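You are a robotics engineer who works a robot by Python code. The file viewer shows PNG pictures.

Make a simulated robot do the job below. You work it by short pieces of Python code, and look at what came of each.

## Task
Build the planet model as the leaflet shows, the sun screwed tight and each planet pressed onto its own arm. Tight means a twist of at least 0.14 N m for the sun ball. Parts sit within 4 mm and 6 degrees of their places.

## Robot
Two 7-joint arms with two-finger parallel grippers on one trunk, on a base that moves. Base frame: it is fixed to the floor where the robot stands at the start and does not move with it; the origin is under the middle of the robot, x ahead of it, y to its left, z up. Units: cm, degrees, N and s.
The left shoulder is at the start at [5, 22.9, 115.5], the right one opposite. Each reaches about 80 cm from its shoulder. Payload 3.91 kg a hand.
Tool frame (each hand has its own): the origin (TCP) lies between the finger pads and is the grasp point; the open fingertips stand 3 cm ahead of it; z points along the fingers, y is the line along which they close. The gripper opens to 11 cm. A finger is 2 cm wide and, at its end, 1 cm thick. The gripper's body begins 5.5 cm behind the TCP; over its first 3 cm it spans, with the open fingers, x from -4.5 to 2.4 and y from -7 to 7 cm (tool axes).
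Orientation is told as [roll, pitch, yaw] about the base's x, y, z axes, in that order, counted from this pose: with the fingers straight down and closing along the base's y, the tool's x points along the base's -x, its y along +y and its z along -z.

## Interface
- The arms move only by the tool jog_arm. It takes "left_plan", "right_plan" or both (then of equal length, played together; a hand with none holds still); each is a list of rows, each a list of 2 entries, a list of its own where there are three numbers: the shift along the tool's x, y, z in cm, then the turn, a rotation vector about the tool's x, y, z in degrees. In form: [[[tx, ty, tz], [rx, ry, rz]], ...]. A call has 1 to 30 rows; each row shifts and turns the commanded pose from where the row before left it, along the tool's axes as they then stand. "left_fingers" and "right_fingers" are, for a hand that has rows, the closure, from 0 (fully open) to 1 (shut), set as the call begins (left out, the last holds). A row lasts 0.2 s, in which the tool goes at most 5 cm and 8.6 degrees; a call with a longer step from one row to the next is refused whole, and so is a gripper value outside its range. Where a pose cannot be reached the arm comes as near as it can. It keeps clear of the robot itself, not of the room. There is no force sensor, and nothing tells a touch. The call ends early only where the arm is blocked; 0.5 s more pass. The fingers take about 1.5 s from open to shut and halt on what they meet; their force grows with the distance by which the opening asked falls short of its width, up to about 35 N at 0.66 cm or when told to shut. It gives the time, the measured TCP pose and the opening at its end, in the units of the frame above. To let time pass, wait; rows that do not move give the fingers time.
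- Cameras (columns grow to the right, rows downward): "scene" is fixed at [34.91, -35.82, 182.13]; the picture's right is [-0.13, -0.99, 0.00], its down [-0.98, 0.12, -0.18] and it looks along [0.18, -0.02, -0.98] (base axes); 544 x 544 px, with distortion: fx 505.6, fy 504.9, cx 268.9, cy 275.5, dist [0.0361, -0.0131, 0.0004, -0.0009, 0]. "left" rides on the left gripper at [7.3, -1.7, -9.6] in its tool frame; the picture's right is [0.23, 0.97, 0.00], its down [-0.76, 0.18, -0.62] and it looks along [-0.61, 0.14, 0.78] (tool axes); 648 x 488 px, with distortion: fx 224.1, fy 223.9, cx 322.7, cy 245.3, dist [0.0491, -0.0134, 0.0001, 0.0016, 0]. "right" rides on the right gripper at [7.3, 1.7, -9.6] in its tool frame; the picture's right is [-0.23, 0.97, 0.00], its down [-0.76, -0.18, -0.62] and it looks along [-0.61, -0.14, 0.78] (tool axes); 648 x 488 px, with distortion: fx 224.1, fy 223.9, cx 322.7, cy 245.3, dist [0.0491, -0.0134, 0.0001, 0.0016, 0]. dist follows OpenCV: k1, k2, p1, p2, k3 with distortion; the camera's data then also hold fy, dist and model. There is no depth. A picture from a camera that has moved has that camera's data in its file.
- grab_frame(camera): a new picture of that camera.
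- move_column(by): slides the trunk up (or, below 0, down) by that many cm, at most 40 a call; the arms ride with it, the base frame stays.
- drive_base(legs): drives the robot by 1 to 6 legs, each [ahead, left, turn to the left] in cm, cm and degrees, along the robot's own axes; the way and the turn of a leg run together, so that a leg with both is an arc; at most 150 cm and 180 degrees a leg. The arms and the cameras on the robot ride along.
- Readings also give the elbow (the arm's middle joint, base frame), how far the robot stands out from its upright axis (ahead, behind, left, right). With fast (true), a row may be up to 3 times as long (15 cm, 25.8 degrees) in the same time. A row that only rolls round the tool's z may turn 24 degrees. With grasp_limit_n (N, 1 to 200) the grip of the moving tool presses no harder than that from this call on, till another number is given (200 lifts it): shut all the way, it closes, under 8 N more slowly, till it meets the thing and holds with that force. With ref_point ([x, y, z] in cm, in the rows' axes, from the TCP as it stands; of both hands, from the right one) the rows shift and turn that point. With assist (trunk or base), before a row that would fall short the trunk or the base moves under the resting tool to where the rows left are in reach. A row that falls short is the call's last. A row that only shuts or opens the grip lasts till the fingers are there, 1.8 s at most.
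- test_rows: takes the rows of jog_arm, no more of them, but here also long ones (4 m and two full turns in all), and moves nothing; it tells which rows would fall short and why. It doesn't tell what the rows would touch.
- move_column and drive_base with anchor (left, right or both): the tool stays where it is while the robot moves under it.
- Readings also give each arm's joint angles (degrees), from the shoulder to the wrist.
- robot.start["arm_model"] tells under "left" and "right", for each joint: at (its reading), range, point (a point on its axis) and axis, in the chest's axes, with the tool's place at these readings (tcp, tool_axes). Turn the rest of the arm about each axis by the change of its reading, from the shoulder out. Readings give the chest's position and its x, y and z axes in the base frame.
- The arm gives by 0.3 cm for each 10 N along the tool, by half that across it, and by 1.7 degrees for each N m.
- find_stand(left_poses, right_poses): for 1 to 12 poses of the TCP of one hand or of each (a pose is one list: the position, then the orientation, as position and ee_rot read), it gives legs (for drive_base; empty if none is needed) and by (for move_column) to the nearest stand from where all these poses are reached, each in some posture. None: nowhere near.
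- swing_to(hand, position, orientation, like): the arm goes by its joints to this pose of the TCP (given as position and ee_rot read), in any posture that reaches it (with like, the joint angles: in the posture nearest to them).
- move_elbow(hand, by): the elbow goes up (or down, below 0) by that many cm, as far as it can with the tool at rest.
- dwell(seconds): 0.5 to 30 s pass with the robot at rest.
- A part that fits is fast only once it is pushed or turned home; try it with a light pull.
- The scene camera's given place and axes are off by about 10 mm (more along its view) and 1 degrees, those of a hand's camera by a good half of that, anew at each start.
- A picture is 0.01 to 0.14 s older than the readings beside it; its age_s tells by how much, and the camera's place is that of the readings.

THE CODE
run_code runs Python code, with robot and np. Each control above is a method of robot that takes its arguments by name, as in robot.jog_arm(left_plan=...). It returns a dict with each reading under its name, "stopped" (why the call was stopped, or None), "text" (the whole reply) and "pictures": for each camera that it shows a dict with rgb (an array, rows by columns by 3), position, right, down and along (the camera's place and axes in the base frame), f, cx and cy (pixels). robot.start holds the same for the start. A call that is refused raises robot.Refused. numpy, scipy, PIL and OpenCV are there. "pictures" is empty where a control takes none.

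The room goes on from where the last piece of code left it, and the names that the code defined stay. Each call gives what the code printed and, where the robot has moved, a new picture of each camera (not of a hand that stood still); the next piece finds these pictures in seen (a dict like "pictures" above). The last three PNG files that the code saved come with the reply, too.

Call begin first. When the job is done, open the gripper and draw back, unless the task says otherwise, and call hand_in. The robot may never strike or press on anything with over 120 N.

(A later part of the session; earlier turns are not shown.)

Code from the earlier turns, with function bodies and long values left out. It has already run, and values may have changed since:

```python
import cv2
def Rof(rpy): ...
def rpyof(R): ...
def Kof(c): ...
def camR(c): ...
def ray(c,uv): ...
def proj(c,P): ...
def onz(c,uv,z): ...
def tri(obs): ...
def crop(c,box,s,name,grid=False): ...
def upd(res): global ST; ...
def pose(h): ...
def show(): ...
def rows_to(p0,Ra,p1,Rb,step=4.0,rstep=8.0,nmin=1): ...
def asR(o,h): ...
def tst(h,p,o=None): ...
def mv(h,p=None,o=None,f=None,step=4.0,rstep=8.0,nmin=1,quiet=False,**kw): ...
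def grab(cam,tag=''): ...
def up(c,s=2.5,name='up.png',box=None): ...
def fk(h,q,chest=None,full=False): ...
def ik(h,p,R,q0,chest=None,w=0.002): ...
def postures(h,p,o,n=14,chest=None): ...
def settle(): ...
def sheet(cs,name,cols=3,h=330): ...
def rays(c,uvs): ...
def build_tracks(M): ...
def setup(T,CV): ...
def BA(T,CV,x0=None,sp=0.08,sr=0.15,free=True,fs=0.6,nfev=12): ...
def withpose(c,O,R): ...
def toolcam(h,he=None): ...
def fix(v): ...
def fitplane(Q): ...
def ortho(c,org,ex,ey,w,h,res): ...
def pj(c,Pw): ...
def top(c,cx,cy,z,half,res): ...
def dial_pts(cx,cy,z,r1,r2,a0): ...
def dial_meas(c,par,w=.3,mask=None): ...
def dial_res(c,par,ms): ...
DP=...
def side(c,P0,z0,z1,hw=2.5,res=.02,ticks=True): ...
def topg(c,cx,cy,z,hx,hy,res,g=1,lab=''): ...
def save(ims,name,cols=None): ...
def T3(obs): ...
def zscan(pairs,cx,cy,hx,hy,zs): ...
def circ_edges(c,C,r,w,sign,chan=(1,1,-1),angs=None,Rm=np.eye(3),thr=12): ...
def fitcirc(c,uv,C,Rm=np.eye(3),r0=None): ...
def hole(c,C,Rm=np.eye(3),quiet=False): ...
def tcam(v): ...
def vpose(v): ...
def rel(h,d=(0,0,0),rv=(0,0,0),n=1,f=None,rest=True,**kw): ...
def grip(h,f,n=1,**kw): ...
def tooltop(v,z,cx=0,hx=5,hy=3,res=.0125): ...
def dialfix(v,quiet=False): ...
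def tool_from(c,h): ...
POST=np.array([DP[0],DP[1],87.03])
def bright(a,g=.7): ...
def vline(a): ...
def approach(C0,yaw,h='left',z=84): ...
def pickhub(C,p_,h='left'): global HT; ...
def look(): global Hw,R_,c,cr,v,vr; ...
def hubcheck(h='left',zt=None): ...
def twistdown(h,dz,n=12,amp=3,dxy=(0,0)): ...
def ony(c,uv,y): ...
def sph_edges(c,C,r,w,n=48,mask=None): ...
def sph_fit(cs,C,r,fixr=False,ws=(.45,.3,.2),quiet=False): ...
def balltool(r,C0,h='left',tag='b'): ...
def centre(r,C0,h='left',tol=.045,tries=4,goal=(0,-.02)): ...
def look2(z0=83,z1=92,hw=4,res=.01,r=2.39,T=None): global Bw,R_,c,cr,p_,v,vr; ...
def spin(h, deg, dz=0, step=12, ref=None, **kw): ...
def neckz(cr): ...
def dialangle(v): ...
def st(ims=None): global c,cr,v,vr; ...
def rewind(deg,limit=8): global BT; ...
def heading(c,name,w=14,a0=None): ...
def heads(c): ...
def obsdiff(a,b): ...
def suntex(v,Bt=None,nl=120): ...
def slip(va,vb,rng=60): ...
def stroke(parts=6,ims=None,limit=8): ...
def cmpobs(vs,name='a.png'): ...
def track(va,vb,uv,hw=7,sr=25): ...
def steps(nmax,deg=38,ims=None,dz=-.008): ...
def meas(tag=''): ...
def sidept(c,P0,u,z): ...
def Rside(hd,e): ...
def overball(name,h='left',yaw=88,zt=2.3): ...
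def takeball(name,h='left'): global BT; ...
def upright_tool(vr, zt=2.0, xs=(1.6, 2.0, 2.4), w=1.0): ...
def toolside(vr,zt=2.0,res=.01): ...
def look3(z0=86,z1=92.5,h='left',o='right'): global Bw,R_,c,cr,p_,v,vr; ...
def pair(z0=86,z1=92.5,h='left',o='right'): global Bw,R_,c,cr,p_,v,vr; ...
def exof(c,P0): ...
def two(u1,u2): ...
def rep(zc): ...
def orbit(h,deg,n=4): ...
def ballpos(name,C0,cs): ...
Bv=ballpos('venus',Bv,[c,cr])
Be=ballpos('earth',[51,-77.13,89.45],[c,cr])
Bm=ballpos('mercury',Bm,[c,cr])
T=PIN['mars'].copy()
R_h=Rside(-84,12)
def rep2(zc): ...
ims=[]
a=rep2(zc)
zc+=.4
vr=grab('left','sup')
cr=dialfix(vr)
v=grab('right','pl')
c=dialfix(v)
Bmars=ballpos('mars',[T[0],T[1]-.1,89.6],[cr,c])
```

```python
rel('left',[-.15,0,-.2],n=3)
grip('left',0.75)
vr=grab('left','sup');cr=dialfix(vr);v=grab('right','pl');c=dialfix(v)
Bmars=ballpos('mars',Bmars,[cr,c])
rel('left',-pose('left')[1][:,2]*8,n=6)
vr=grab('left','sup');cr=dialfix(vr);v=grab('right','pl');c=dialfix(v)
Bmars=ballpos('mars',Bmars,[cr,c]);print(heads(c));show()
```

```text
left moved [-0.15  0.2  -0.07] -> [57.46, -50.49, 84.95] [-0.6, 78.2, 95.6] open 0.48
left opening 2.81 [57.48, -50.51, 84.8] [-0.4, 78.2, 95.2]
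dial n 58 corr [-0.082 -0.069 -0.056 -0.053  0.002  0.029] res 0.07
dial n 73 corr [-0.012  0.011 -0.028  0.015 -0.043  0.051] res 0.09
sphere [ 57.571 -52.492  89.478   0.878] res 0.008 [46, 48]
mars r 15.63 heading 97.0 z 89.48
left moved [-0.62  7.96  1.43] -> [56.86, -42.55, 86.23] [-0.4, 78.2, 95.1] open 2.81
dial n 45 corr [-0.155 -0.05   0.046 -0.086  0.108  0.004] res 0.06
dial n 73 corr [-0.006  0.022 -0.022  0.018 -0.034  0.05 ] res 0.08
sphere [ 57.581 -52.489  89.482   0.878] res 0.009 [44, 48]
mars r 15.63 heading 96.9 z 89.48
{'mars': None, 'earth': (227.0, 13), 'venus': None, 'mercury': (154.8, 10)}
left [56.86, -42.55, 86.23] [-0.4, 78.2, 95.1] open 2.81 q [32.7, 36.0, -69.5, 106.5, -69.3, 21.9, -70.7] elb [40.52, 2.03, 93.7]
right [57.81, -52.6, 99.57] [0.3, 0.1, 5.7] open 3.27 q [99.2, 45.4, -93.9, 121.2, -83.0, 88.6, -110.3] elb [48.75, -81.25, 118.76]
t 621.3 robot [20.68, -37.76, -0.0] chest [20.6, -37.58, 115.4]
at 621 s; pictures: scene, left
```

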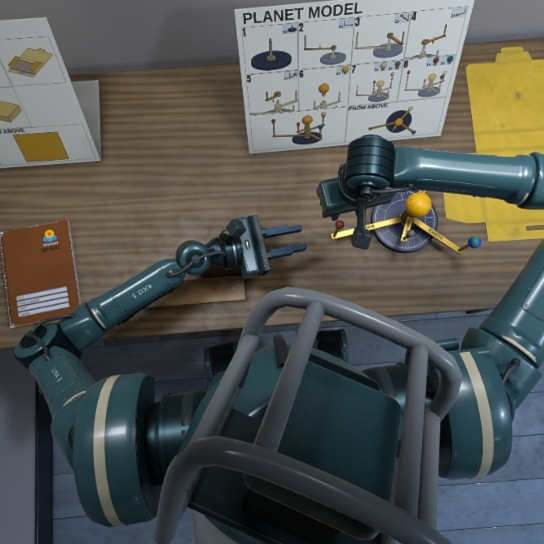

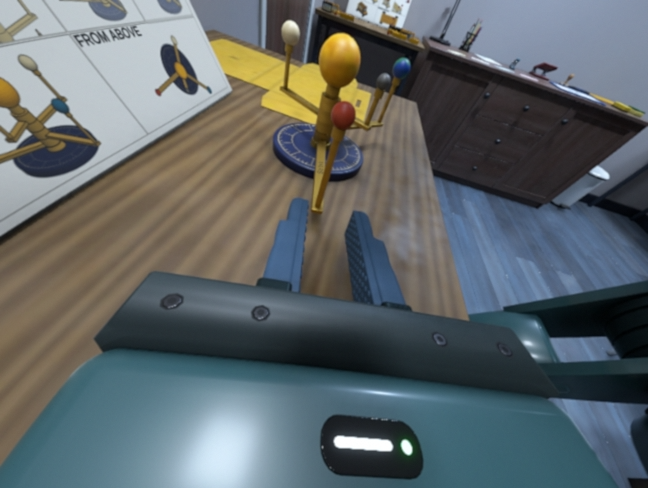

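```python
mv('left',[56,-35,94],R_h)
mv('right',[57,-62,104],[0,0,6]);settle()
vr=grab('left','sup');cr=dialfix(vr);v=grab('right','pl');c=dialfix(v);vs=grab('scene','s');cs=fix(vs)
for n_,C_ in (('mars',Bmars),('earth',Be),('venus',Bv),('mercury',Bm),('sun',[POST[0],POST[1],89.3])):
    try: ballpos(n_,C_,[cr,c])
    except Exception as e: print(n_,e)
print(heads(c))
crop(vr,(230,20,430,220),4,'a.png')
crop(v,(130,40,480,290),3,'b.png')
crop(vs,(225,0,495,270),4,'c.png')
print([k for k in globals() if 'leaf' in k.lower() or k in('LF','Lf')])
```

```text
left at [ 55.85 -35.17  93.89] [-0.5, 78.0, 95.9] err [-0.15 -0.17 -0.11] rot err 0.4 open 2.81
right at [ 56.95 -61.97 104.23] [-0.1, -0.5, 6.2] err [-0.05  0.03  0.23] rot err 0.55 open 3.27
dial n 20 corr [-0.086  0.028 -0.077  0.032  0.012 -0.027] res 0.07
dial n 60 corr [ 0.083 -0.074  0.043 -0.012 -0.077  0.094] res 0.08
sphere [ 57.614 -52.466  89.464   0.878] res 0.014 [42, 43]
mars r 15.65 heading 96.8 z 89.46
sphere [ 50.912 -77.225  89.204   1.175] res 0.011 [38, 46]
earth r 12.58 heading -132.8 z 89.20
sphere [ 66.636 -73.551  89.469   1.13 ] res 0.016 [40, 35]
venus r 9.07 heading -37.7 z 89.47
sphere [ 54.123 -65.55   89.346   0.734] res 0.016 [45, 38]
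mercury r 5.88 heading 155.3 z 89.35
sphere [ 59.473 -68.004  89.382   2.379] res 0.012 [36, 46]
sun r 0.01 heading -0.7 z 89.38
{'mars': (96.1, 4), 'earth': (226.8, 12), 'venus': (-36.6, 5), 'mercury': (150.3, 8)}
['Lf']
at 624 s; pictures: scene, right, left, a.png, b.png, c.png
```

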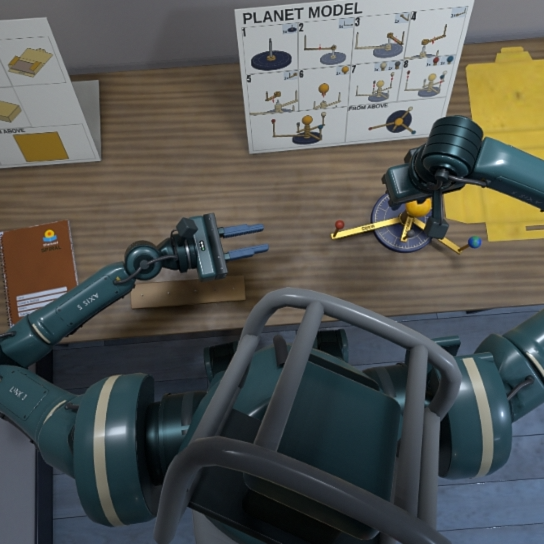

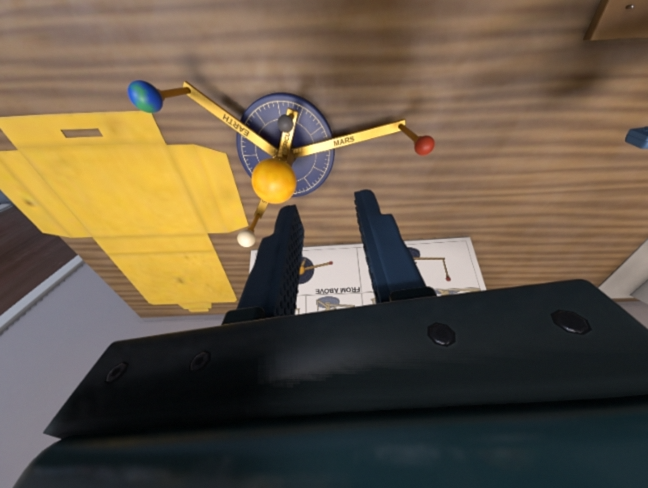

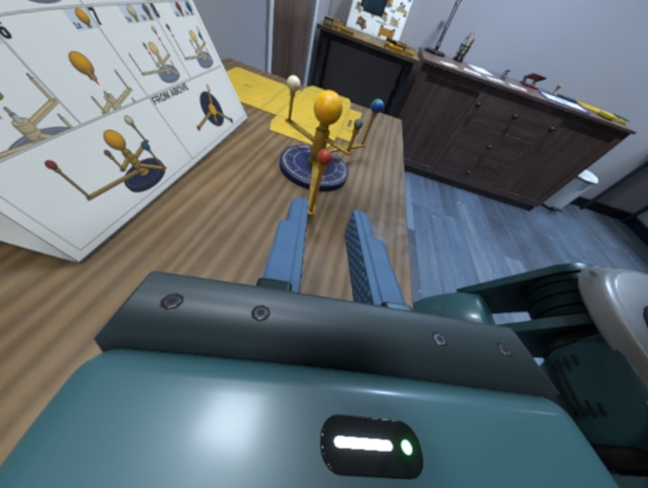

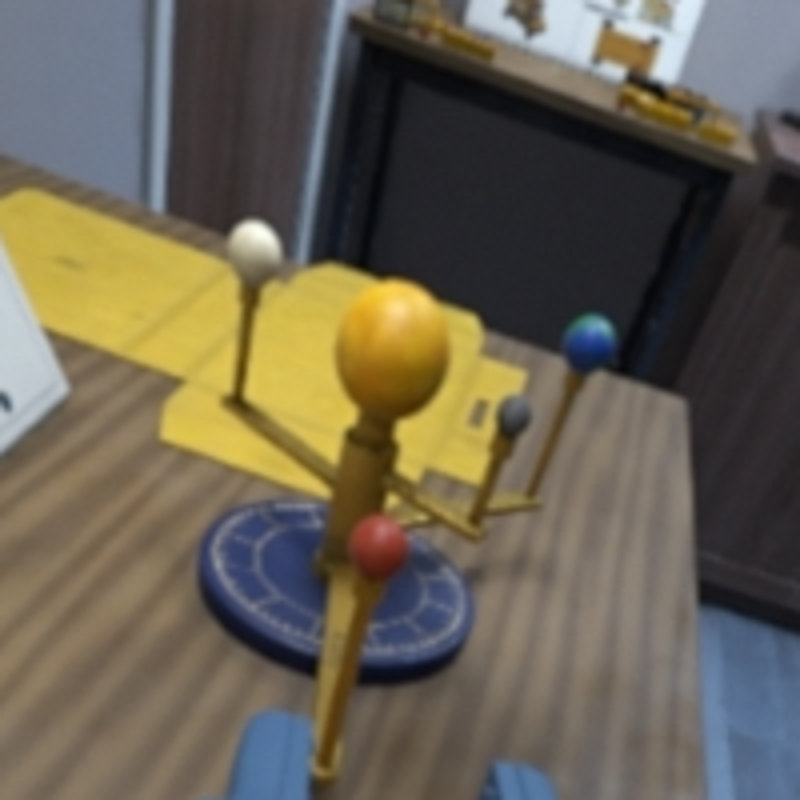

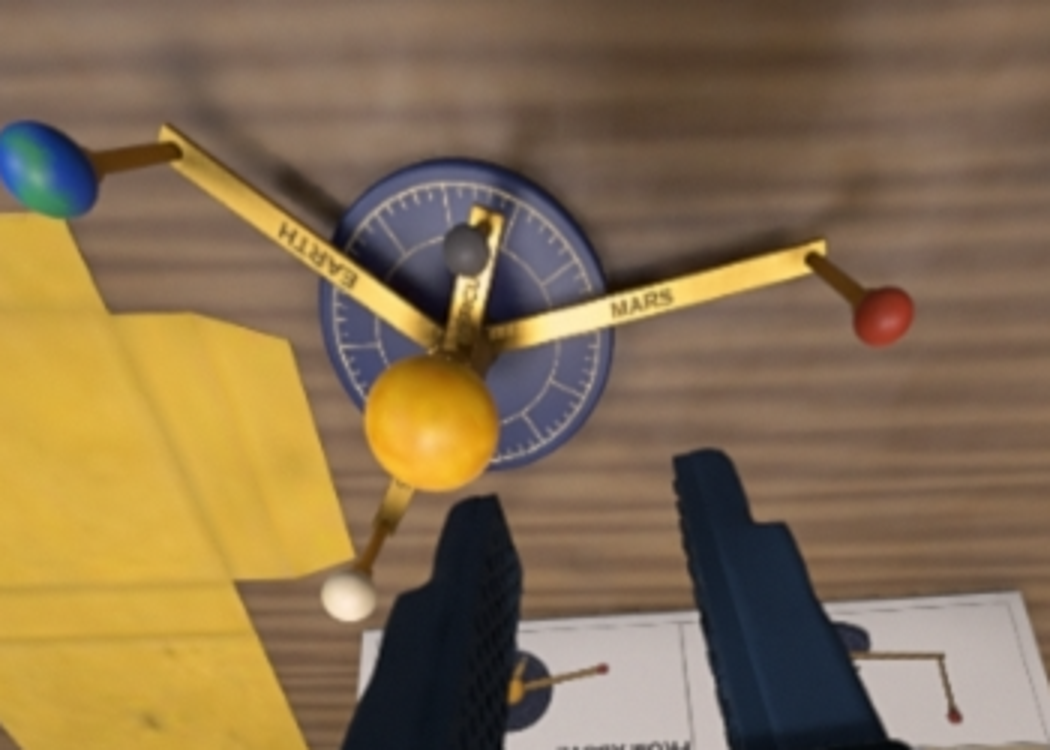

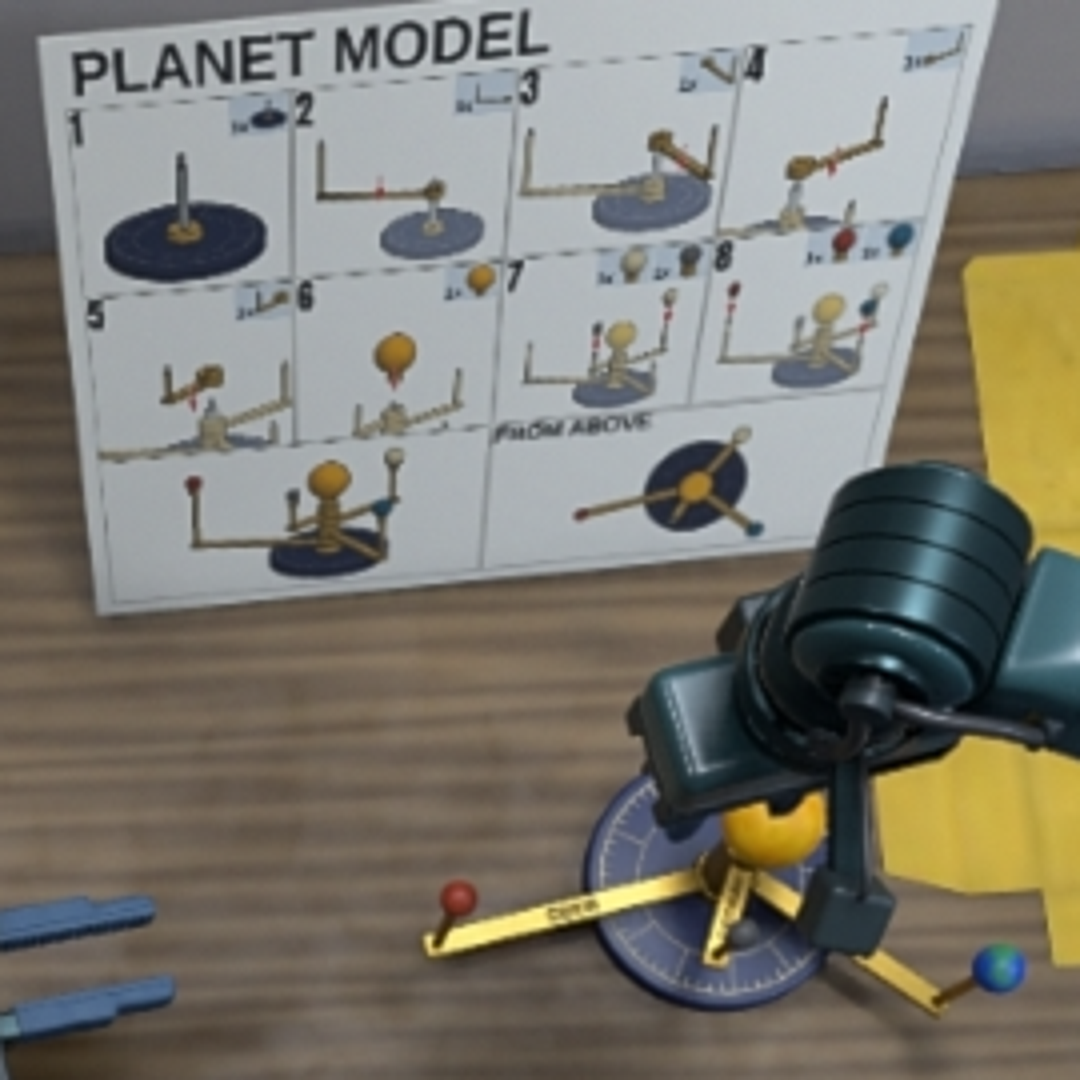

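```python
Bm=np.array([54.18,-65.55,89.4])
t=tst('right',[Bm[0],Bm[1],91.7],[0,0,-25]);print(t);assert 'every' in t
mv('right',[Bm[0],Bm[1],100],[0,0,-25],f=.72)
mv('right',[Bm[0],Bm[1],95],[0,0,-25],step=2);settle()
v=grab('right','pl');c=dialfix(v);vr=grab('left','sup');cr=dialfix(vr)
Bm2=ballpos('mercury',Bm,[c,cr,cs]);print(heads(c))
p_,R_=tool_from(c,'right');print(p_,R_.T@(Bm2-p_))
v_,Bt=balltool(.734,R_.T@(Bm2-p_),'right');show()
```

```text
every row is in reach
right at [ 54.24 -65.47 100.08] [-0.1, 0.0, -24.8] err [0.06 0.08 0.08] rot err 0.22 open 3.05
right at [ 54.39 -65.7   94.97] [0.0, 0.0, -25.2] err [ 0.21 -0.15 -0.03] rot err 0.2 open 3.05
dial n 53 corr [-0.067 -0.018  0.007 -0.038 -0.046  0.038] res 0.07
dial n 18 corr [-0.08   0.013 -0.089  0.031  0.021 -0.025] res 0.08
sphere [ 54.134 -65.557  89.338   0.734] res 0.031 [43, 48, 18]
mercury r 5.87 heading 155.3 z 89.34
{'mars': (94.2, 4), 'earth': (226.6, 13), 'venus': None, 'mercury': (137.8, 6)}
[ 54.268 -65.697  95.007] [0.18  0.077 5.669]
ball in tool [0.103 0.06  5.795]
left [55.77, -35.11, 93.91] [-0.5, 78.0, 95.8] open 2.81 q [34.9, 52.8, -62.8, 121.7, -63.9, 25.0, -64.9] elb [38.13, 8.6, 99.2]
right [54.29, -65.62, 94.98] [0.0, -0.1, -25.2] open 3.05 q [96.5, 73.3, -99.8, 130.4, -90.9, 86.1, -97.9] elb [36.27, -89.67, 116.05]
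t 626.5 robot [20.68, -37.76, -0.0] chest [20.61, -37.61, 115.31]
at 626 s; pictures: scene, right
```

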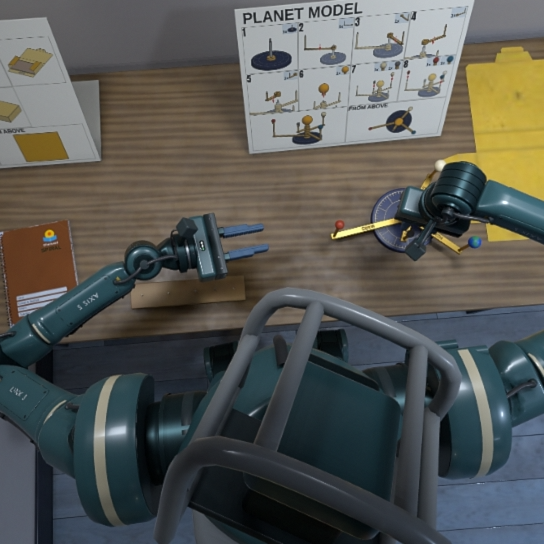

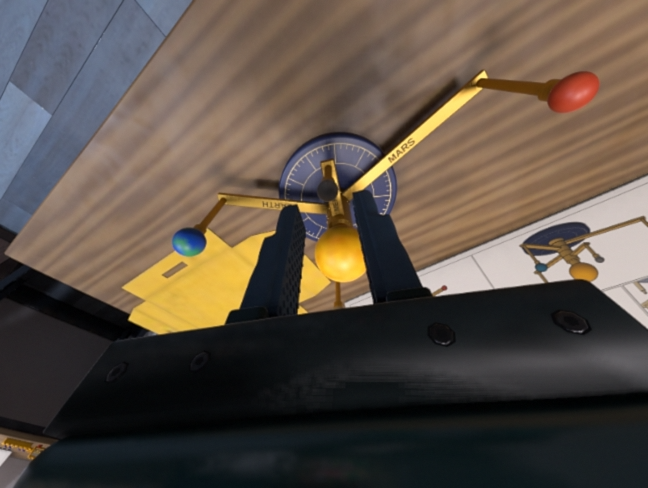

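```python
R_=pose('right')[1]
rel('right',R_@np.array([.12,.07,3.35]),n=6)
v_,Bt=balltool(.734,[0,0,2.35],'right')
if abs(Bt[1])>.1:
    v_,Bt=centre(.734,Bt,'right',tol=.08,goal=(0,0))
assert abs(Bt[1])<.2 and abs(Bt[0])<.35 and 2<Bt[2]<2.7
grip('right',1.0,grasp_limit_n=6)
v=grab('right','pl');c=dialfix(v);vr=grab('left','sup');cr=dialfix(vr);p_,R_=tool_from(c,'right')
Bw=p_+R_@np.array([Bt[0],0,Bt[2]]);h0=np.degrees(np.arctan2(*(Bw-POST)[1::-1]));print('heading',h0)
orbit('right',float(np.clip(152-h0,-4,0)))
v=grab('right','pl');c=dialfix(v);p_,R_=tool_from(c,'right')
Bw=p_+R_@np.array([Bt[0],0,Bt[2]]);print('heading',np.degrees(np.arctan2(*(Bw-POST)[1::-1])),Bw)
```

```text
right moved [-0.11  0.01 -3.42] -> [54.18, -65.61, 91.56] [0.0, -0.1, -25.2] open 3.05
ball in tool [-0.02   0.058  2.374]
right opening 1.4 [54.18, -65.62, 91.56] [0.0, -0.1, -25.2]
dial n 48 corr [ 0.036 -0.038 -0.062  0.002 -0.024  0.069] res 0.07
dial n 17 corr [-0.088  0.016 -0.09   0.034  0.02  -0.028] res 0.08
heading 156.04922548817737
right moved [0.24 0.32 0.1 ]
dial n 55 corr [-0.042  0.01  -0.064 -0.001 -0.045 -0.011] res 0.08
heading 151.8513021693745 [ 54.373 -65.28   89.196]
at 632 s; pictures: scene, right
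```

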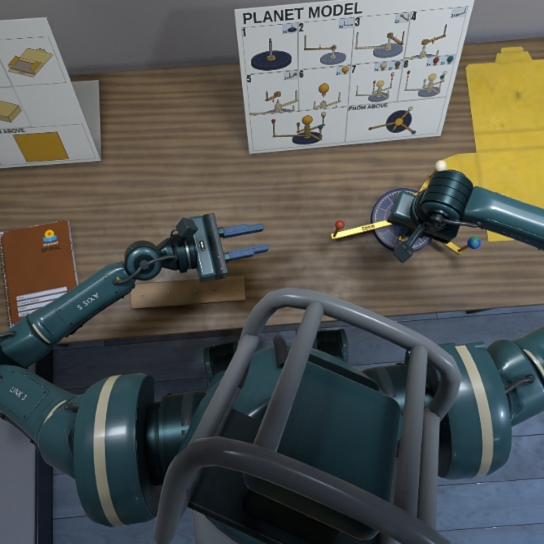

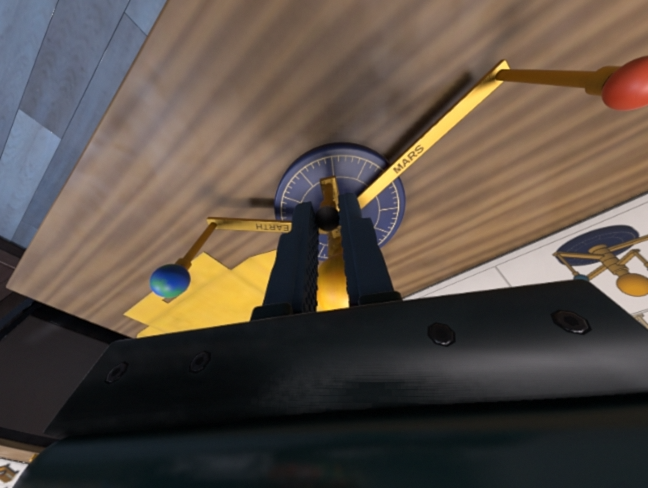

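```python
grip('right',.72,grasp_limit_n=30)
rel('right',[0,0,10],n=8)
mv('right',[57,-62,104],[0,0,6]);settle()
vr=grab('left','sup');cr=dialfix(vr);v=grab('right','pl');c=dialfix(v);vs=grab('scene','s');cs=fix(vs)
for n_,C_ in (('mars',Bmars),('earth',Be),('venus',Bv),('mercury',[54.3,-65.25,89.4]),('sun',[POST[0],POST[1],89.3])):
    try: ballpos(n_,C_,[cr,c])
    except Exception as e: print(n_,e)
try: print('dial angle',dialangle(v))
except Exception as e: print(e)
crop(vr,(250,60,410,220),5,'a.png')
```

```text
right opening 3.1 [54.46, -65.22, 91.61] [-0.2, 0.2, -29.2]
right moved [ 0.04  0.08 10.12] -> [54.5, -65.14, 101.73] [-0.2, 0.2, -29.2] open 3.1
right at [ 56.98 -61.97 103.84] [-0.3, 0.0, 6.2] err [-0.02  0.03 -0.16] rot err 0.36 open 3.1
dial n 20 corr [-0.085  0.066 -0.047  0.033  0.057 -0.026] res 0.06
dial n 62 corr [ 0.034  0.028 -0.012  0.045 -0.027  0.071] res 0.08
sphere [ 57.601 -52.46   89.463   0.878] res 0.012 [39, 42]
mars r 15.66 heading 96.8 z 89.46
sphere [ 50.808 -77.101  89.242   1.175] res 0.009 [37, 45]
earth r 12.56 heading -133.6 z 89.24
sphere [ 66.507 -73.607  89.563   1.13 ] res 0.016 [39, 32]
venus r 9.00 heading -38.5 z 89.56
sphere [ 54.264 -65.196  89.336   0.734] res 0.020 [45, 42]
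mercury r 5.91 heading 151.6 z 89.34
sphere [ 59.473 -67.998  89.4     2.379] res 0.017 [37, 44]
sun r 0.01 heading 36.0 z 89.40
dial angle [ 59.407 -68.072  79.449  -3.061]
at 638 s; pictures: scene, right, a.png
```

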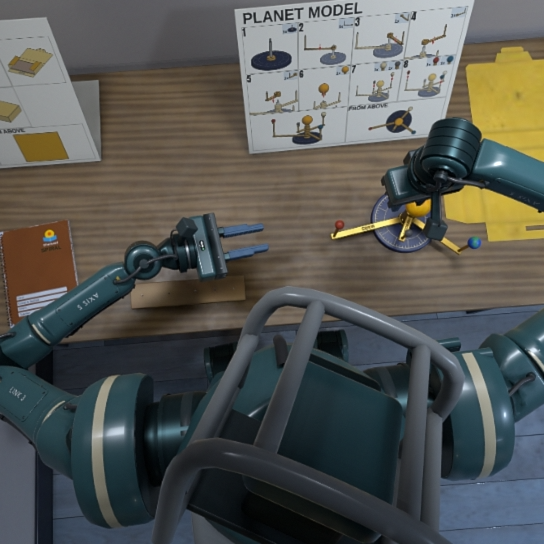

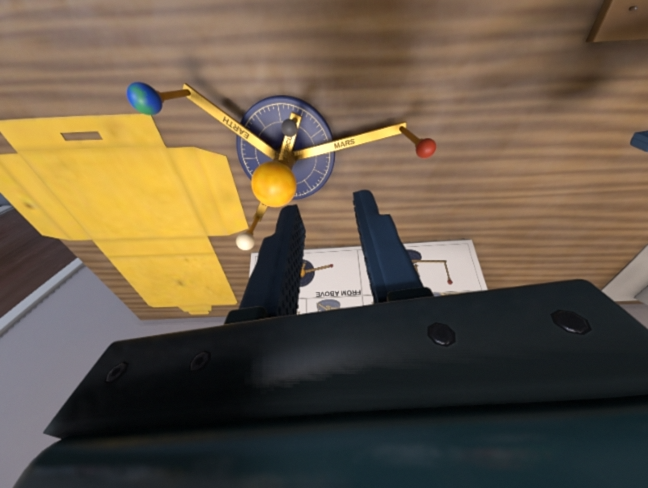

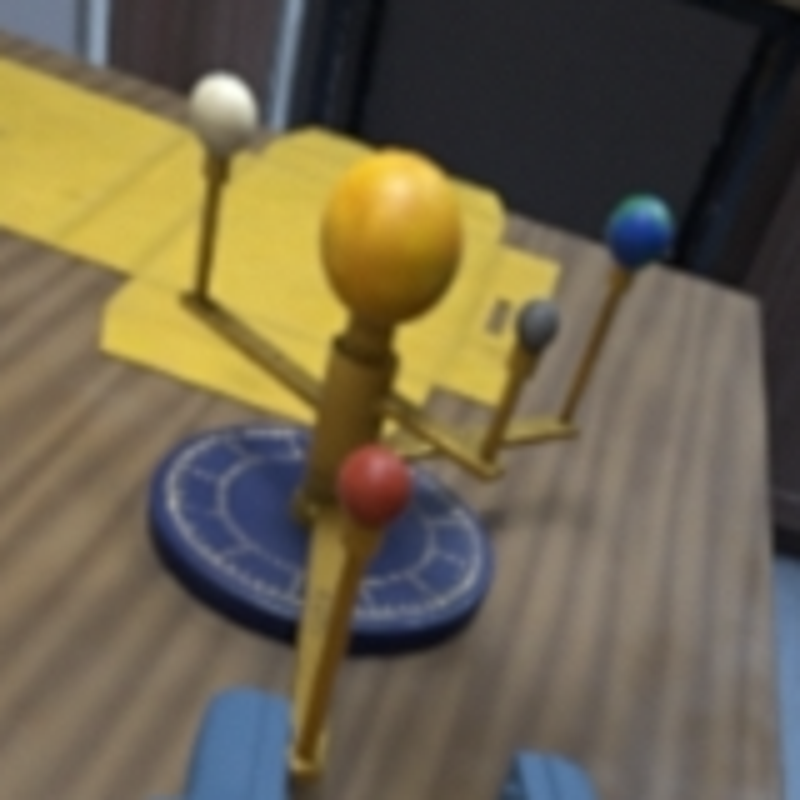

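```python
print('dial at start',DP)
print(tst('left',[52,-18,104],R_h))
mv('left',[52,-18,104],R_h,f=0.0)
t=tst('right',[50,-90,112],[0,0,-20]);print(t)
mv('right',[57,-62,111],[0,0,6],f=0.0)
if 'every' in t: mv('right',[50,-90,112],[0,0,-20])
upd(robot.dwell(seconds=3));show()
vs=grab('scene','s');cs=fix(vs);v=grab('right','pl');c=fix(v);vr=grab('left','sup');cr=fix(vr)
crop(vs,(310,140,500,280),5,'a.png')
st0=robot.start['pictures']['scene']['rgb']
save([st0,vs['rgb']],'b.png')
```

```text
dial at start [ 59.465 -68.004  79.44    4.267   6.186  -2.958]
every row is in reach
left at [ 52.15 -17.99 104.21] [-0.2, 78.2, 96.1] err [0.15 0.01 0.21] rot err 0.36 open 10.98
every row is in reach
right at [ 57.05 -62.09 111.01] [0.4, 0.0, 6.0] err [ 0.05 -0.09  0.01] rot err 0.4 open 10.99
right at [ 52.23 -80.75 111.89] [0.1, -0.2, -11.3] err [ 2.23  9.25 -0.11] rot err 8.7 open 10.99
left [52.1, -17.97, 104.19] [0.1, 78.2, 96.2] open 10.98 q [14.4, 96.1, -35.8, 129.0, -5.4, 44.6, -107.0] elb [26.71, 16.07, 118.89]
right [52.24, -80.73, 111.89] [0.1, -0.2, -11.3] open 10.99 q [109.7, 89.4, -81.0, 114.2, -77.2, 115.7, -141.0] elb [27.93, -91.38, 117.2]
t 646.3 robot [20.68, -37.76, -0.0] chest [20.55, -37.61, 116.36]
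at 646 s; pictures: scene, right, left, a.png, b.png
```

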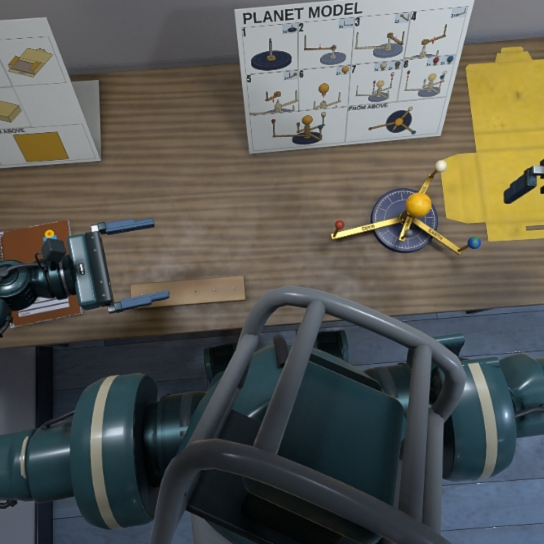

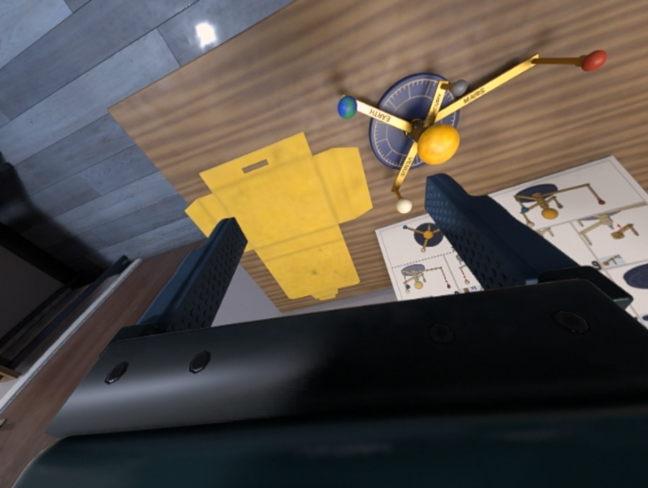

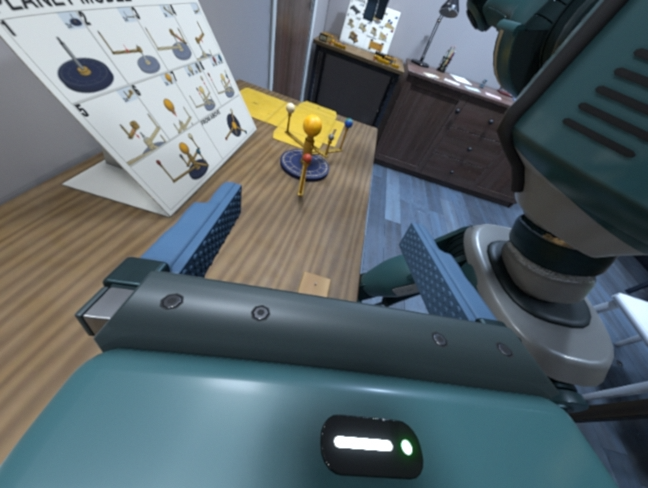

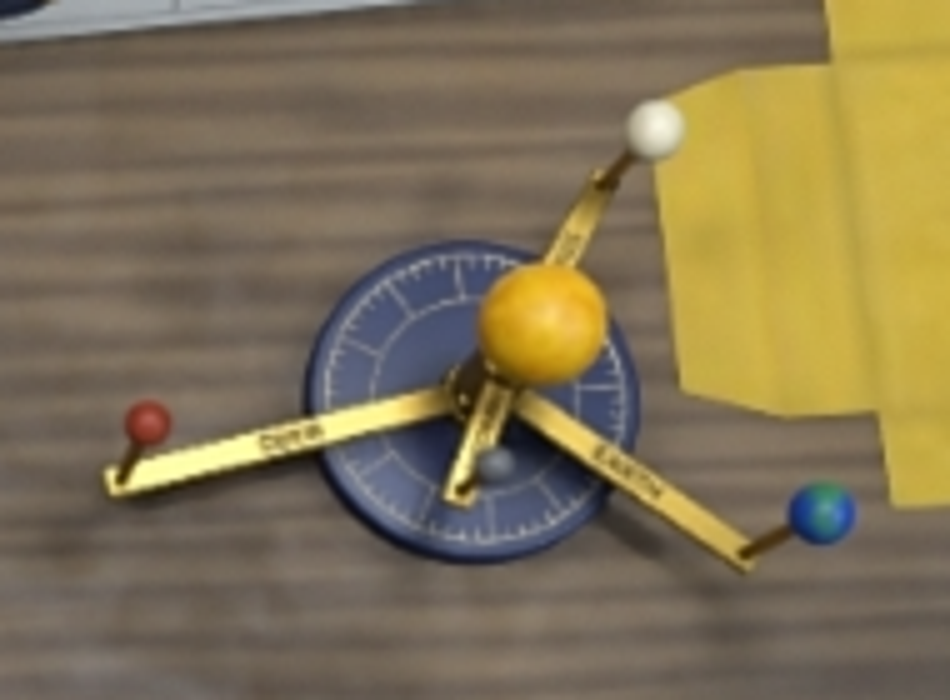

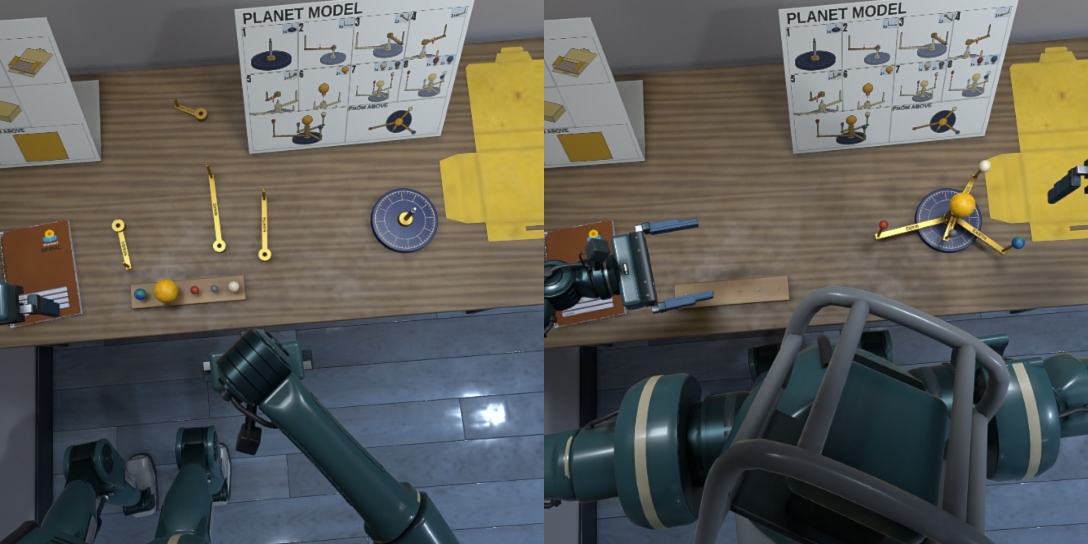

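```python
rel('right',[2,3,-2],n=4)
upd(robot.dwell(seconds=2));show()
v=grab('right','pl');c=dialfix(v);vs=grab('scene','s');cs=fix(vs)
for n_,C_ in (('mars',Bmars),('earth',[50.81,-77.1,89.25]),('venus',[66.51,-73.6,89.5]),('mercury',[54.3,-65.2,89.35]),('sun',[POST[0],POST[1],89.3])):
    try: ballpos(n_,C_,[cs,c])
    except Exception as e: print(n_,e)
```

```text
right moved [ 1.99  3.02 -2.11] -> [54.23, -77.71, 109.78] [0.1, -0.2, -11.3] open 10.99
left [52.1, -17.97, 104.19] [0.1, 78.2, 96.2] open 10.98 q [14.4, 96.1, -35.8, 129.0, -5.4, 44.6, -107.0] elb [26.71, 16.07, 118.89]
right [54.23, -77.72, 109.78] [0.1, -0.2, -11.3] open 10.99 q [106.6, 85.5, -82.6, 116.2, -77.8, 110.6, -135.9] elb [29.94, -91.3, 117.8]
t 650.0 robot [20.68, -37.76, -0.0] chest [20.55, -37.61, 116.36]
dial n 42 corr [-0.016  0.075  0.096  0.013 -0.009  0.018] res 0.07
sphere [ 57.69  -52.194  89.168   0.878] res 0.013 [27, 43]
mars r 15.91 heading 96.4 z 89.17
sphere [ 50.812 -77.145  89.025   1.175] res 0.005 [0, 48]
earth r 12.59 heading -133.4 z 89.03
sphere [ 67.452 -73.552  88.24    1.13 ] res 0.024 [16, 45]
venus r 9.72 heading -34.8 z 88.24
sphere [ 54.315 -65.075  89.159   0.734] res 0.023 [12, 39]
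mercury r 5.92 heading 150.4 z 89.16
sphere [ 59.353 -68.052  89.631   2.379] res 0.021 [18, 46]
sun r 0.12 heading -156.7 z 89.63
at 650 s; pictures: scene, right
```

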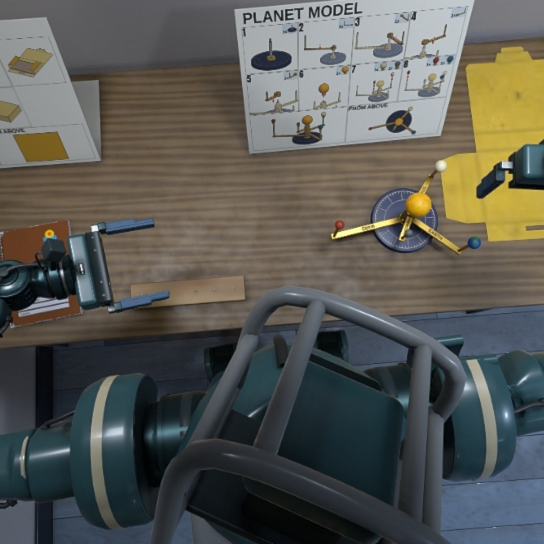

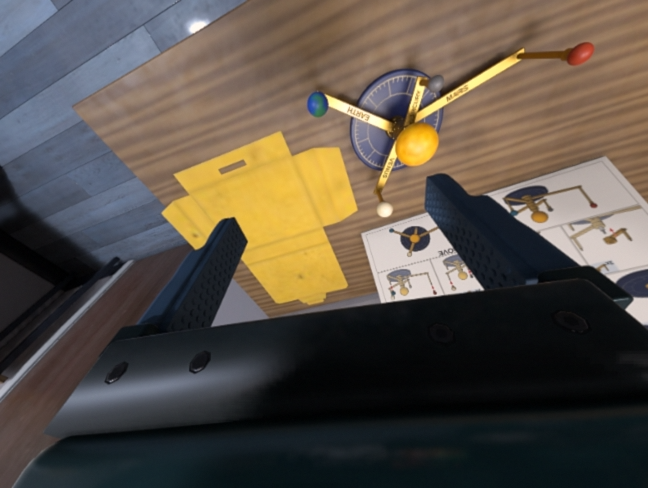

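```python
vr=grab('left','sup');cr=fix(vr)
Ps={'mars':[57.60,-52.46,89.46],'earth':[50.81,-77.10,89.24],'venus':[66.51,-73.61,89.56],'mercury':[54.26,-65.2,89.34]}
rows=[]
for cam_,raw in((c,v),(cs,vs),(cr,vr)):
    for n_,P_ in Ps.items():
        uv=np.array(pj(cam_,np.array(P_))).reshape(-1);x0,y0=int(round(uv[0]))-14,int(round(uv[1]))-14
        a=cv2.resize(raw['rgb'][y0:y0+29,x0:x0+29],None,fx=8,fy=8,interpolation=cv2.INTER_CUBIC).copy()
        cv2.drawMarker(a,(int((uv[0]-x0+.5)*8),int((uv[1]-y0+.5)*8)),(0,255,0),0,14,1);rows.append(a)
save(rows,'a.png',4)
```

```text
at 650 s; pictures: a.png
```

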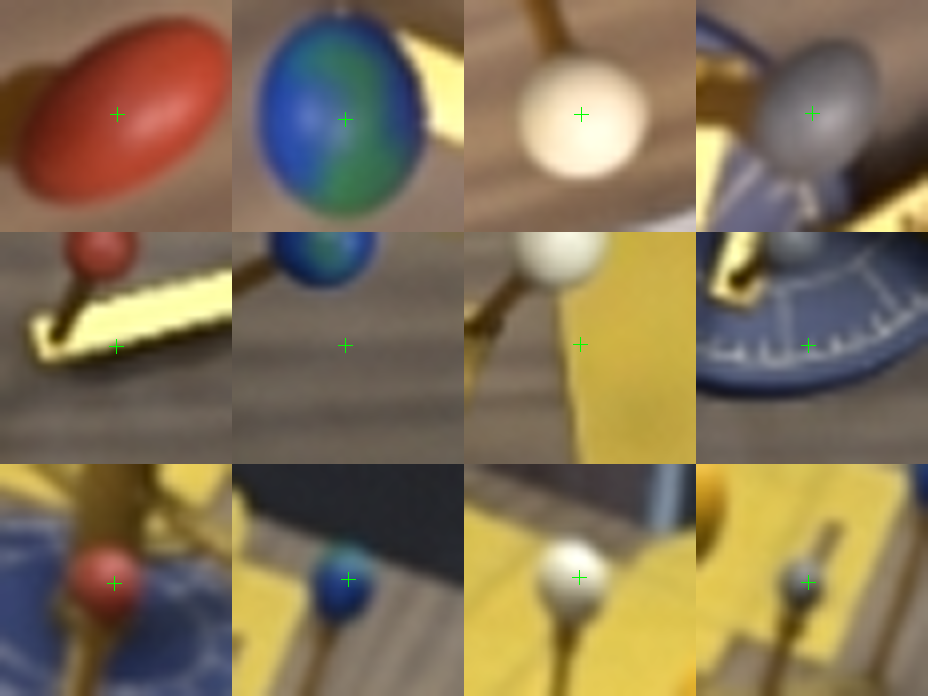

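Request:
hand_in()

```text
Handed in.
```

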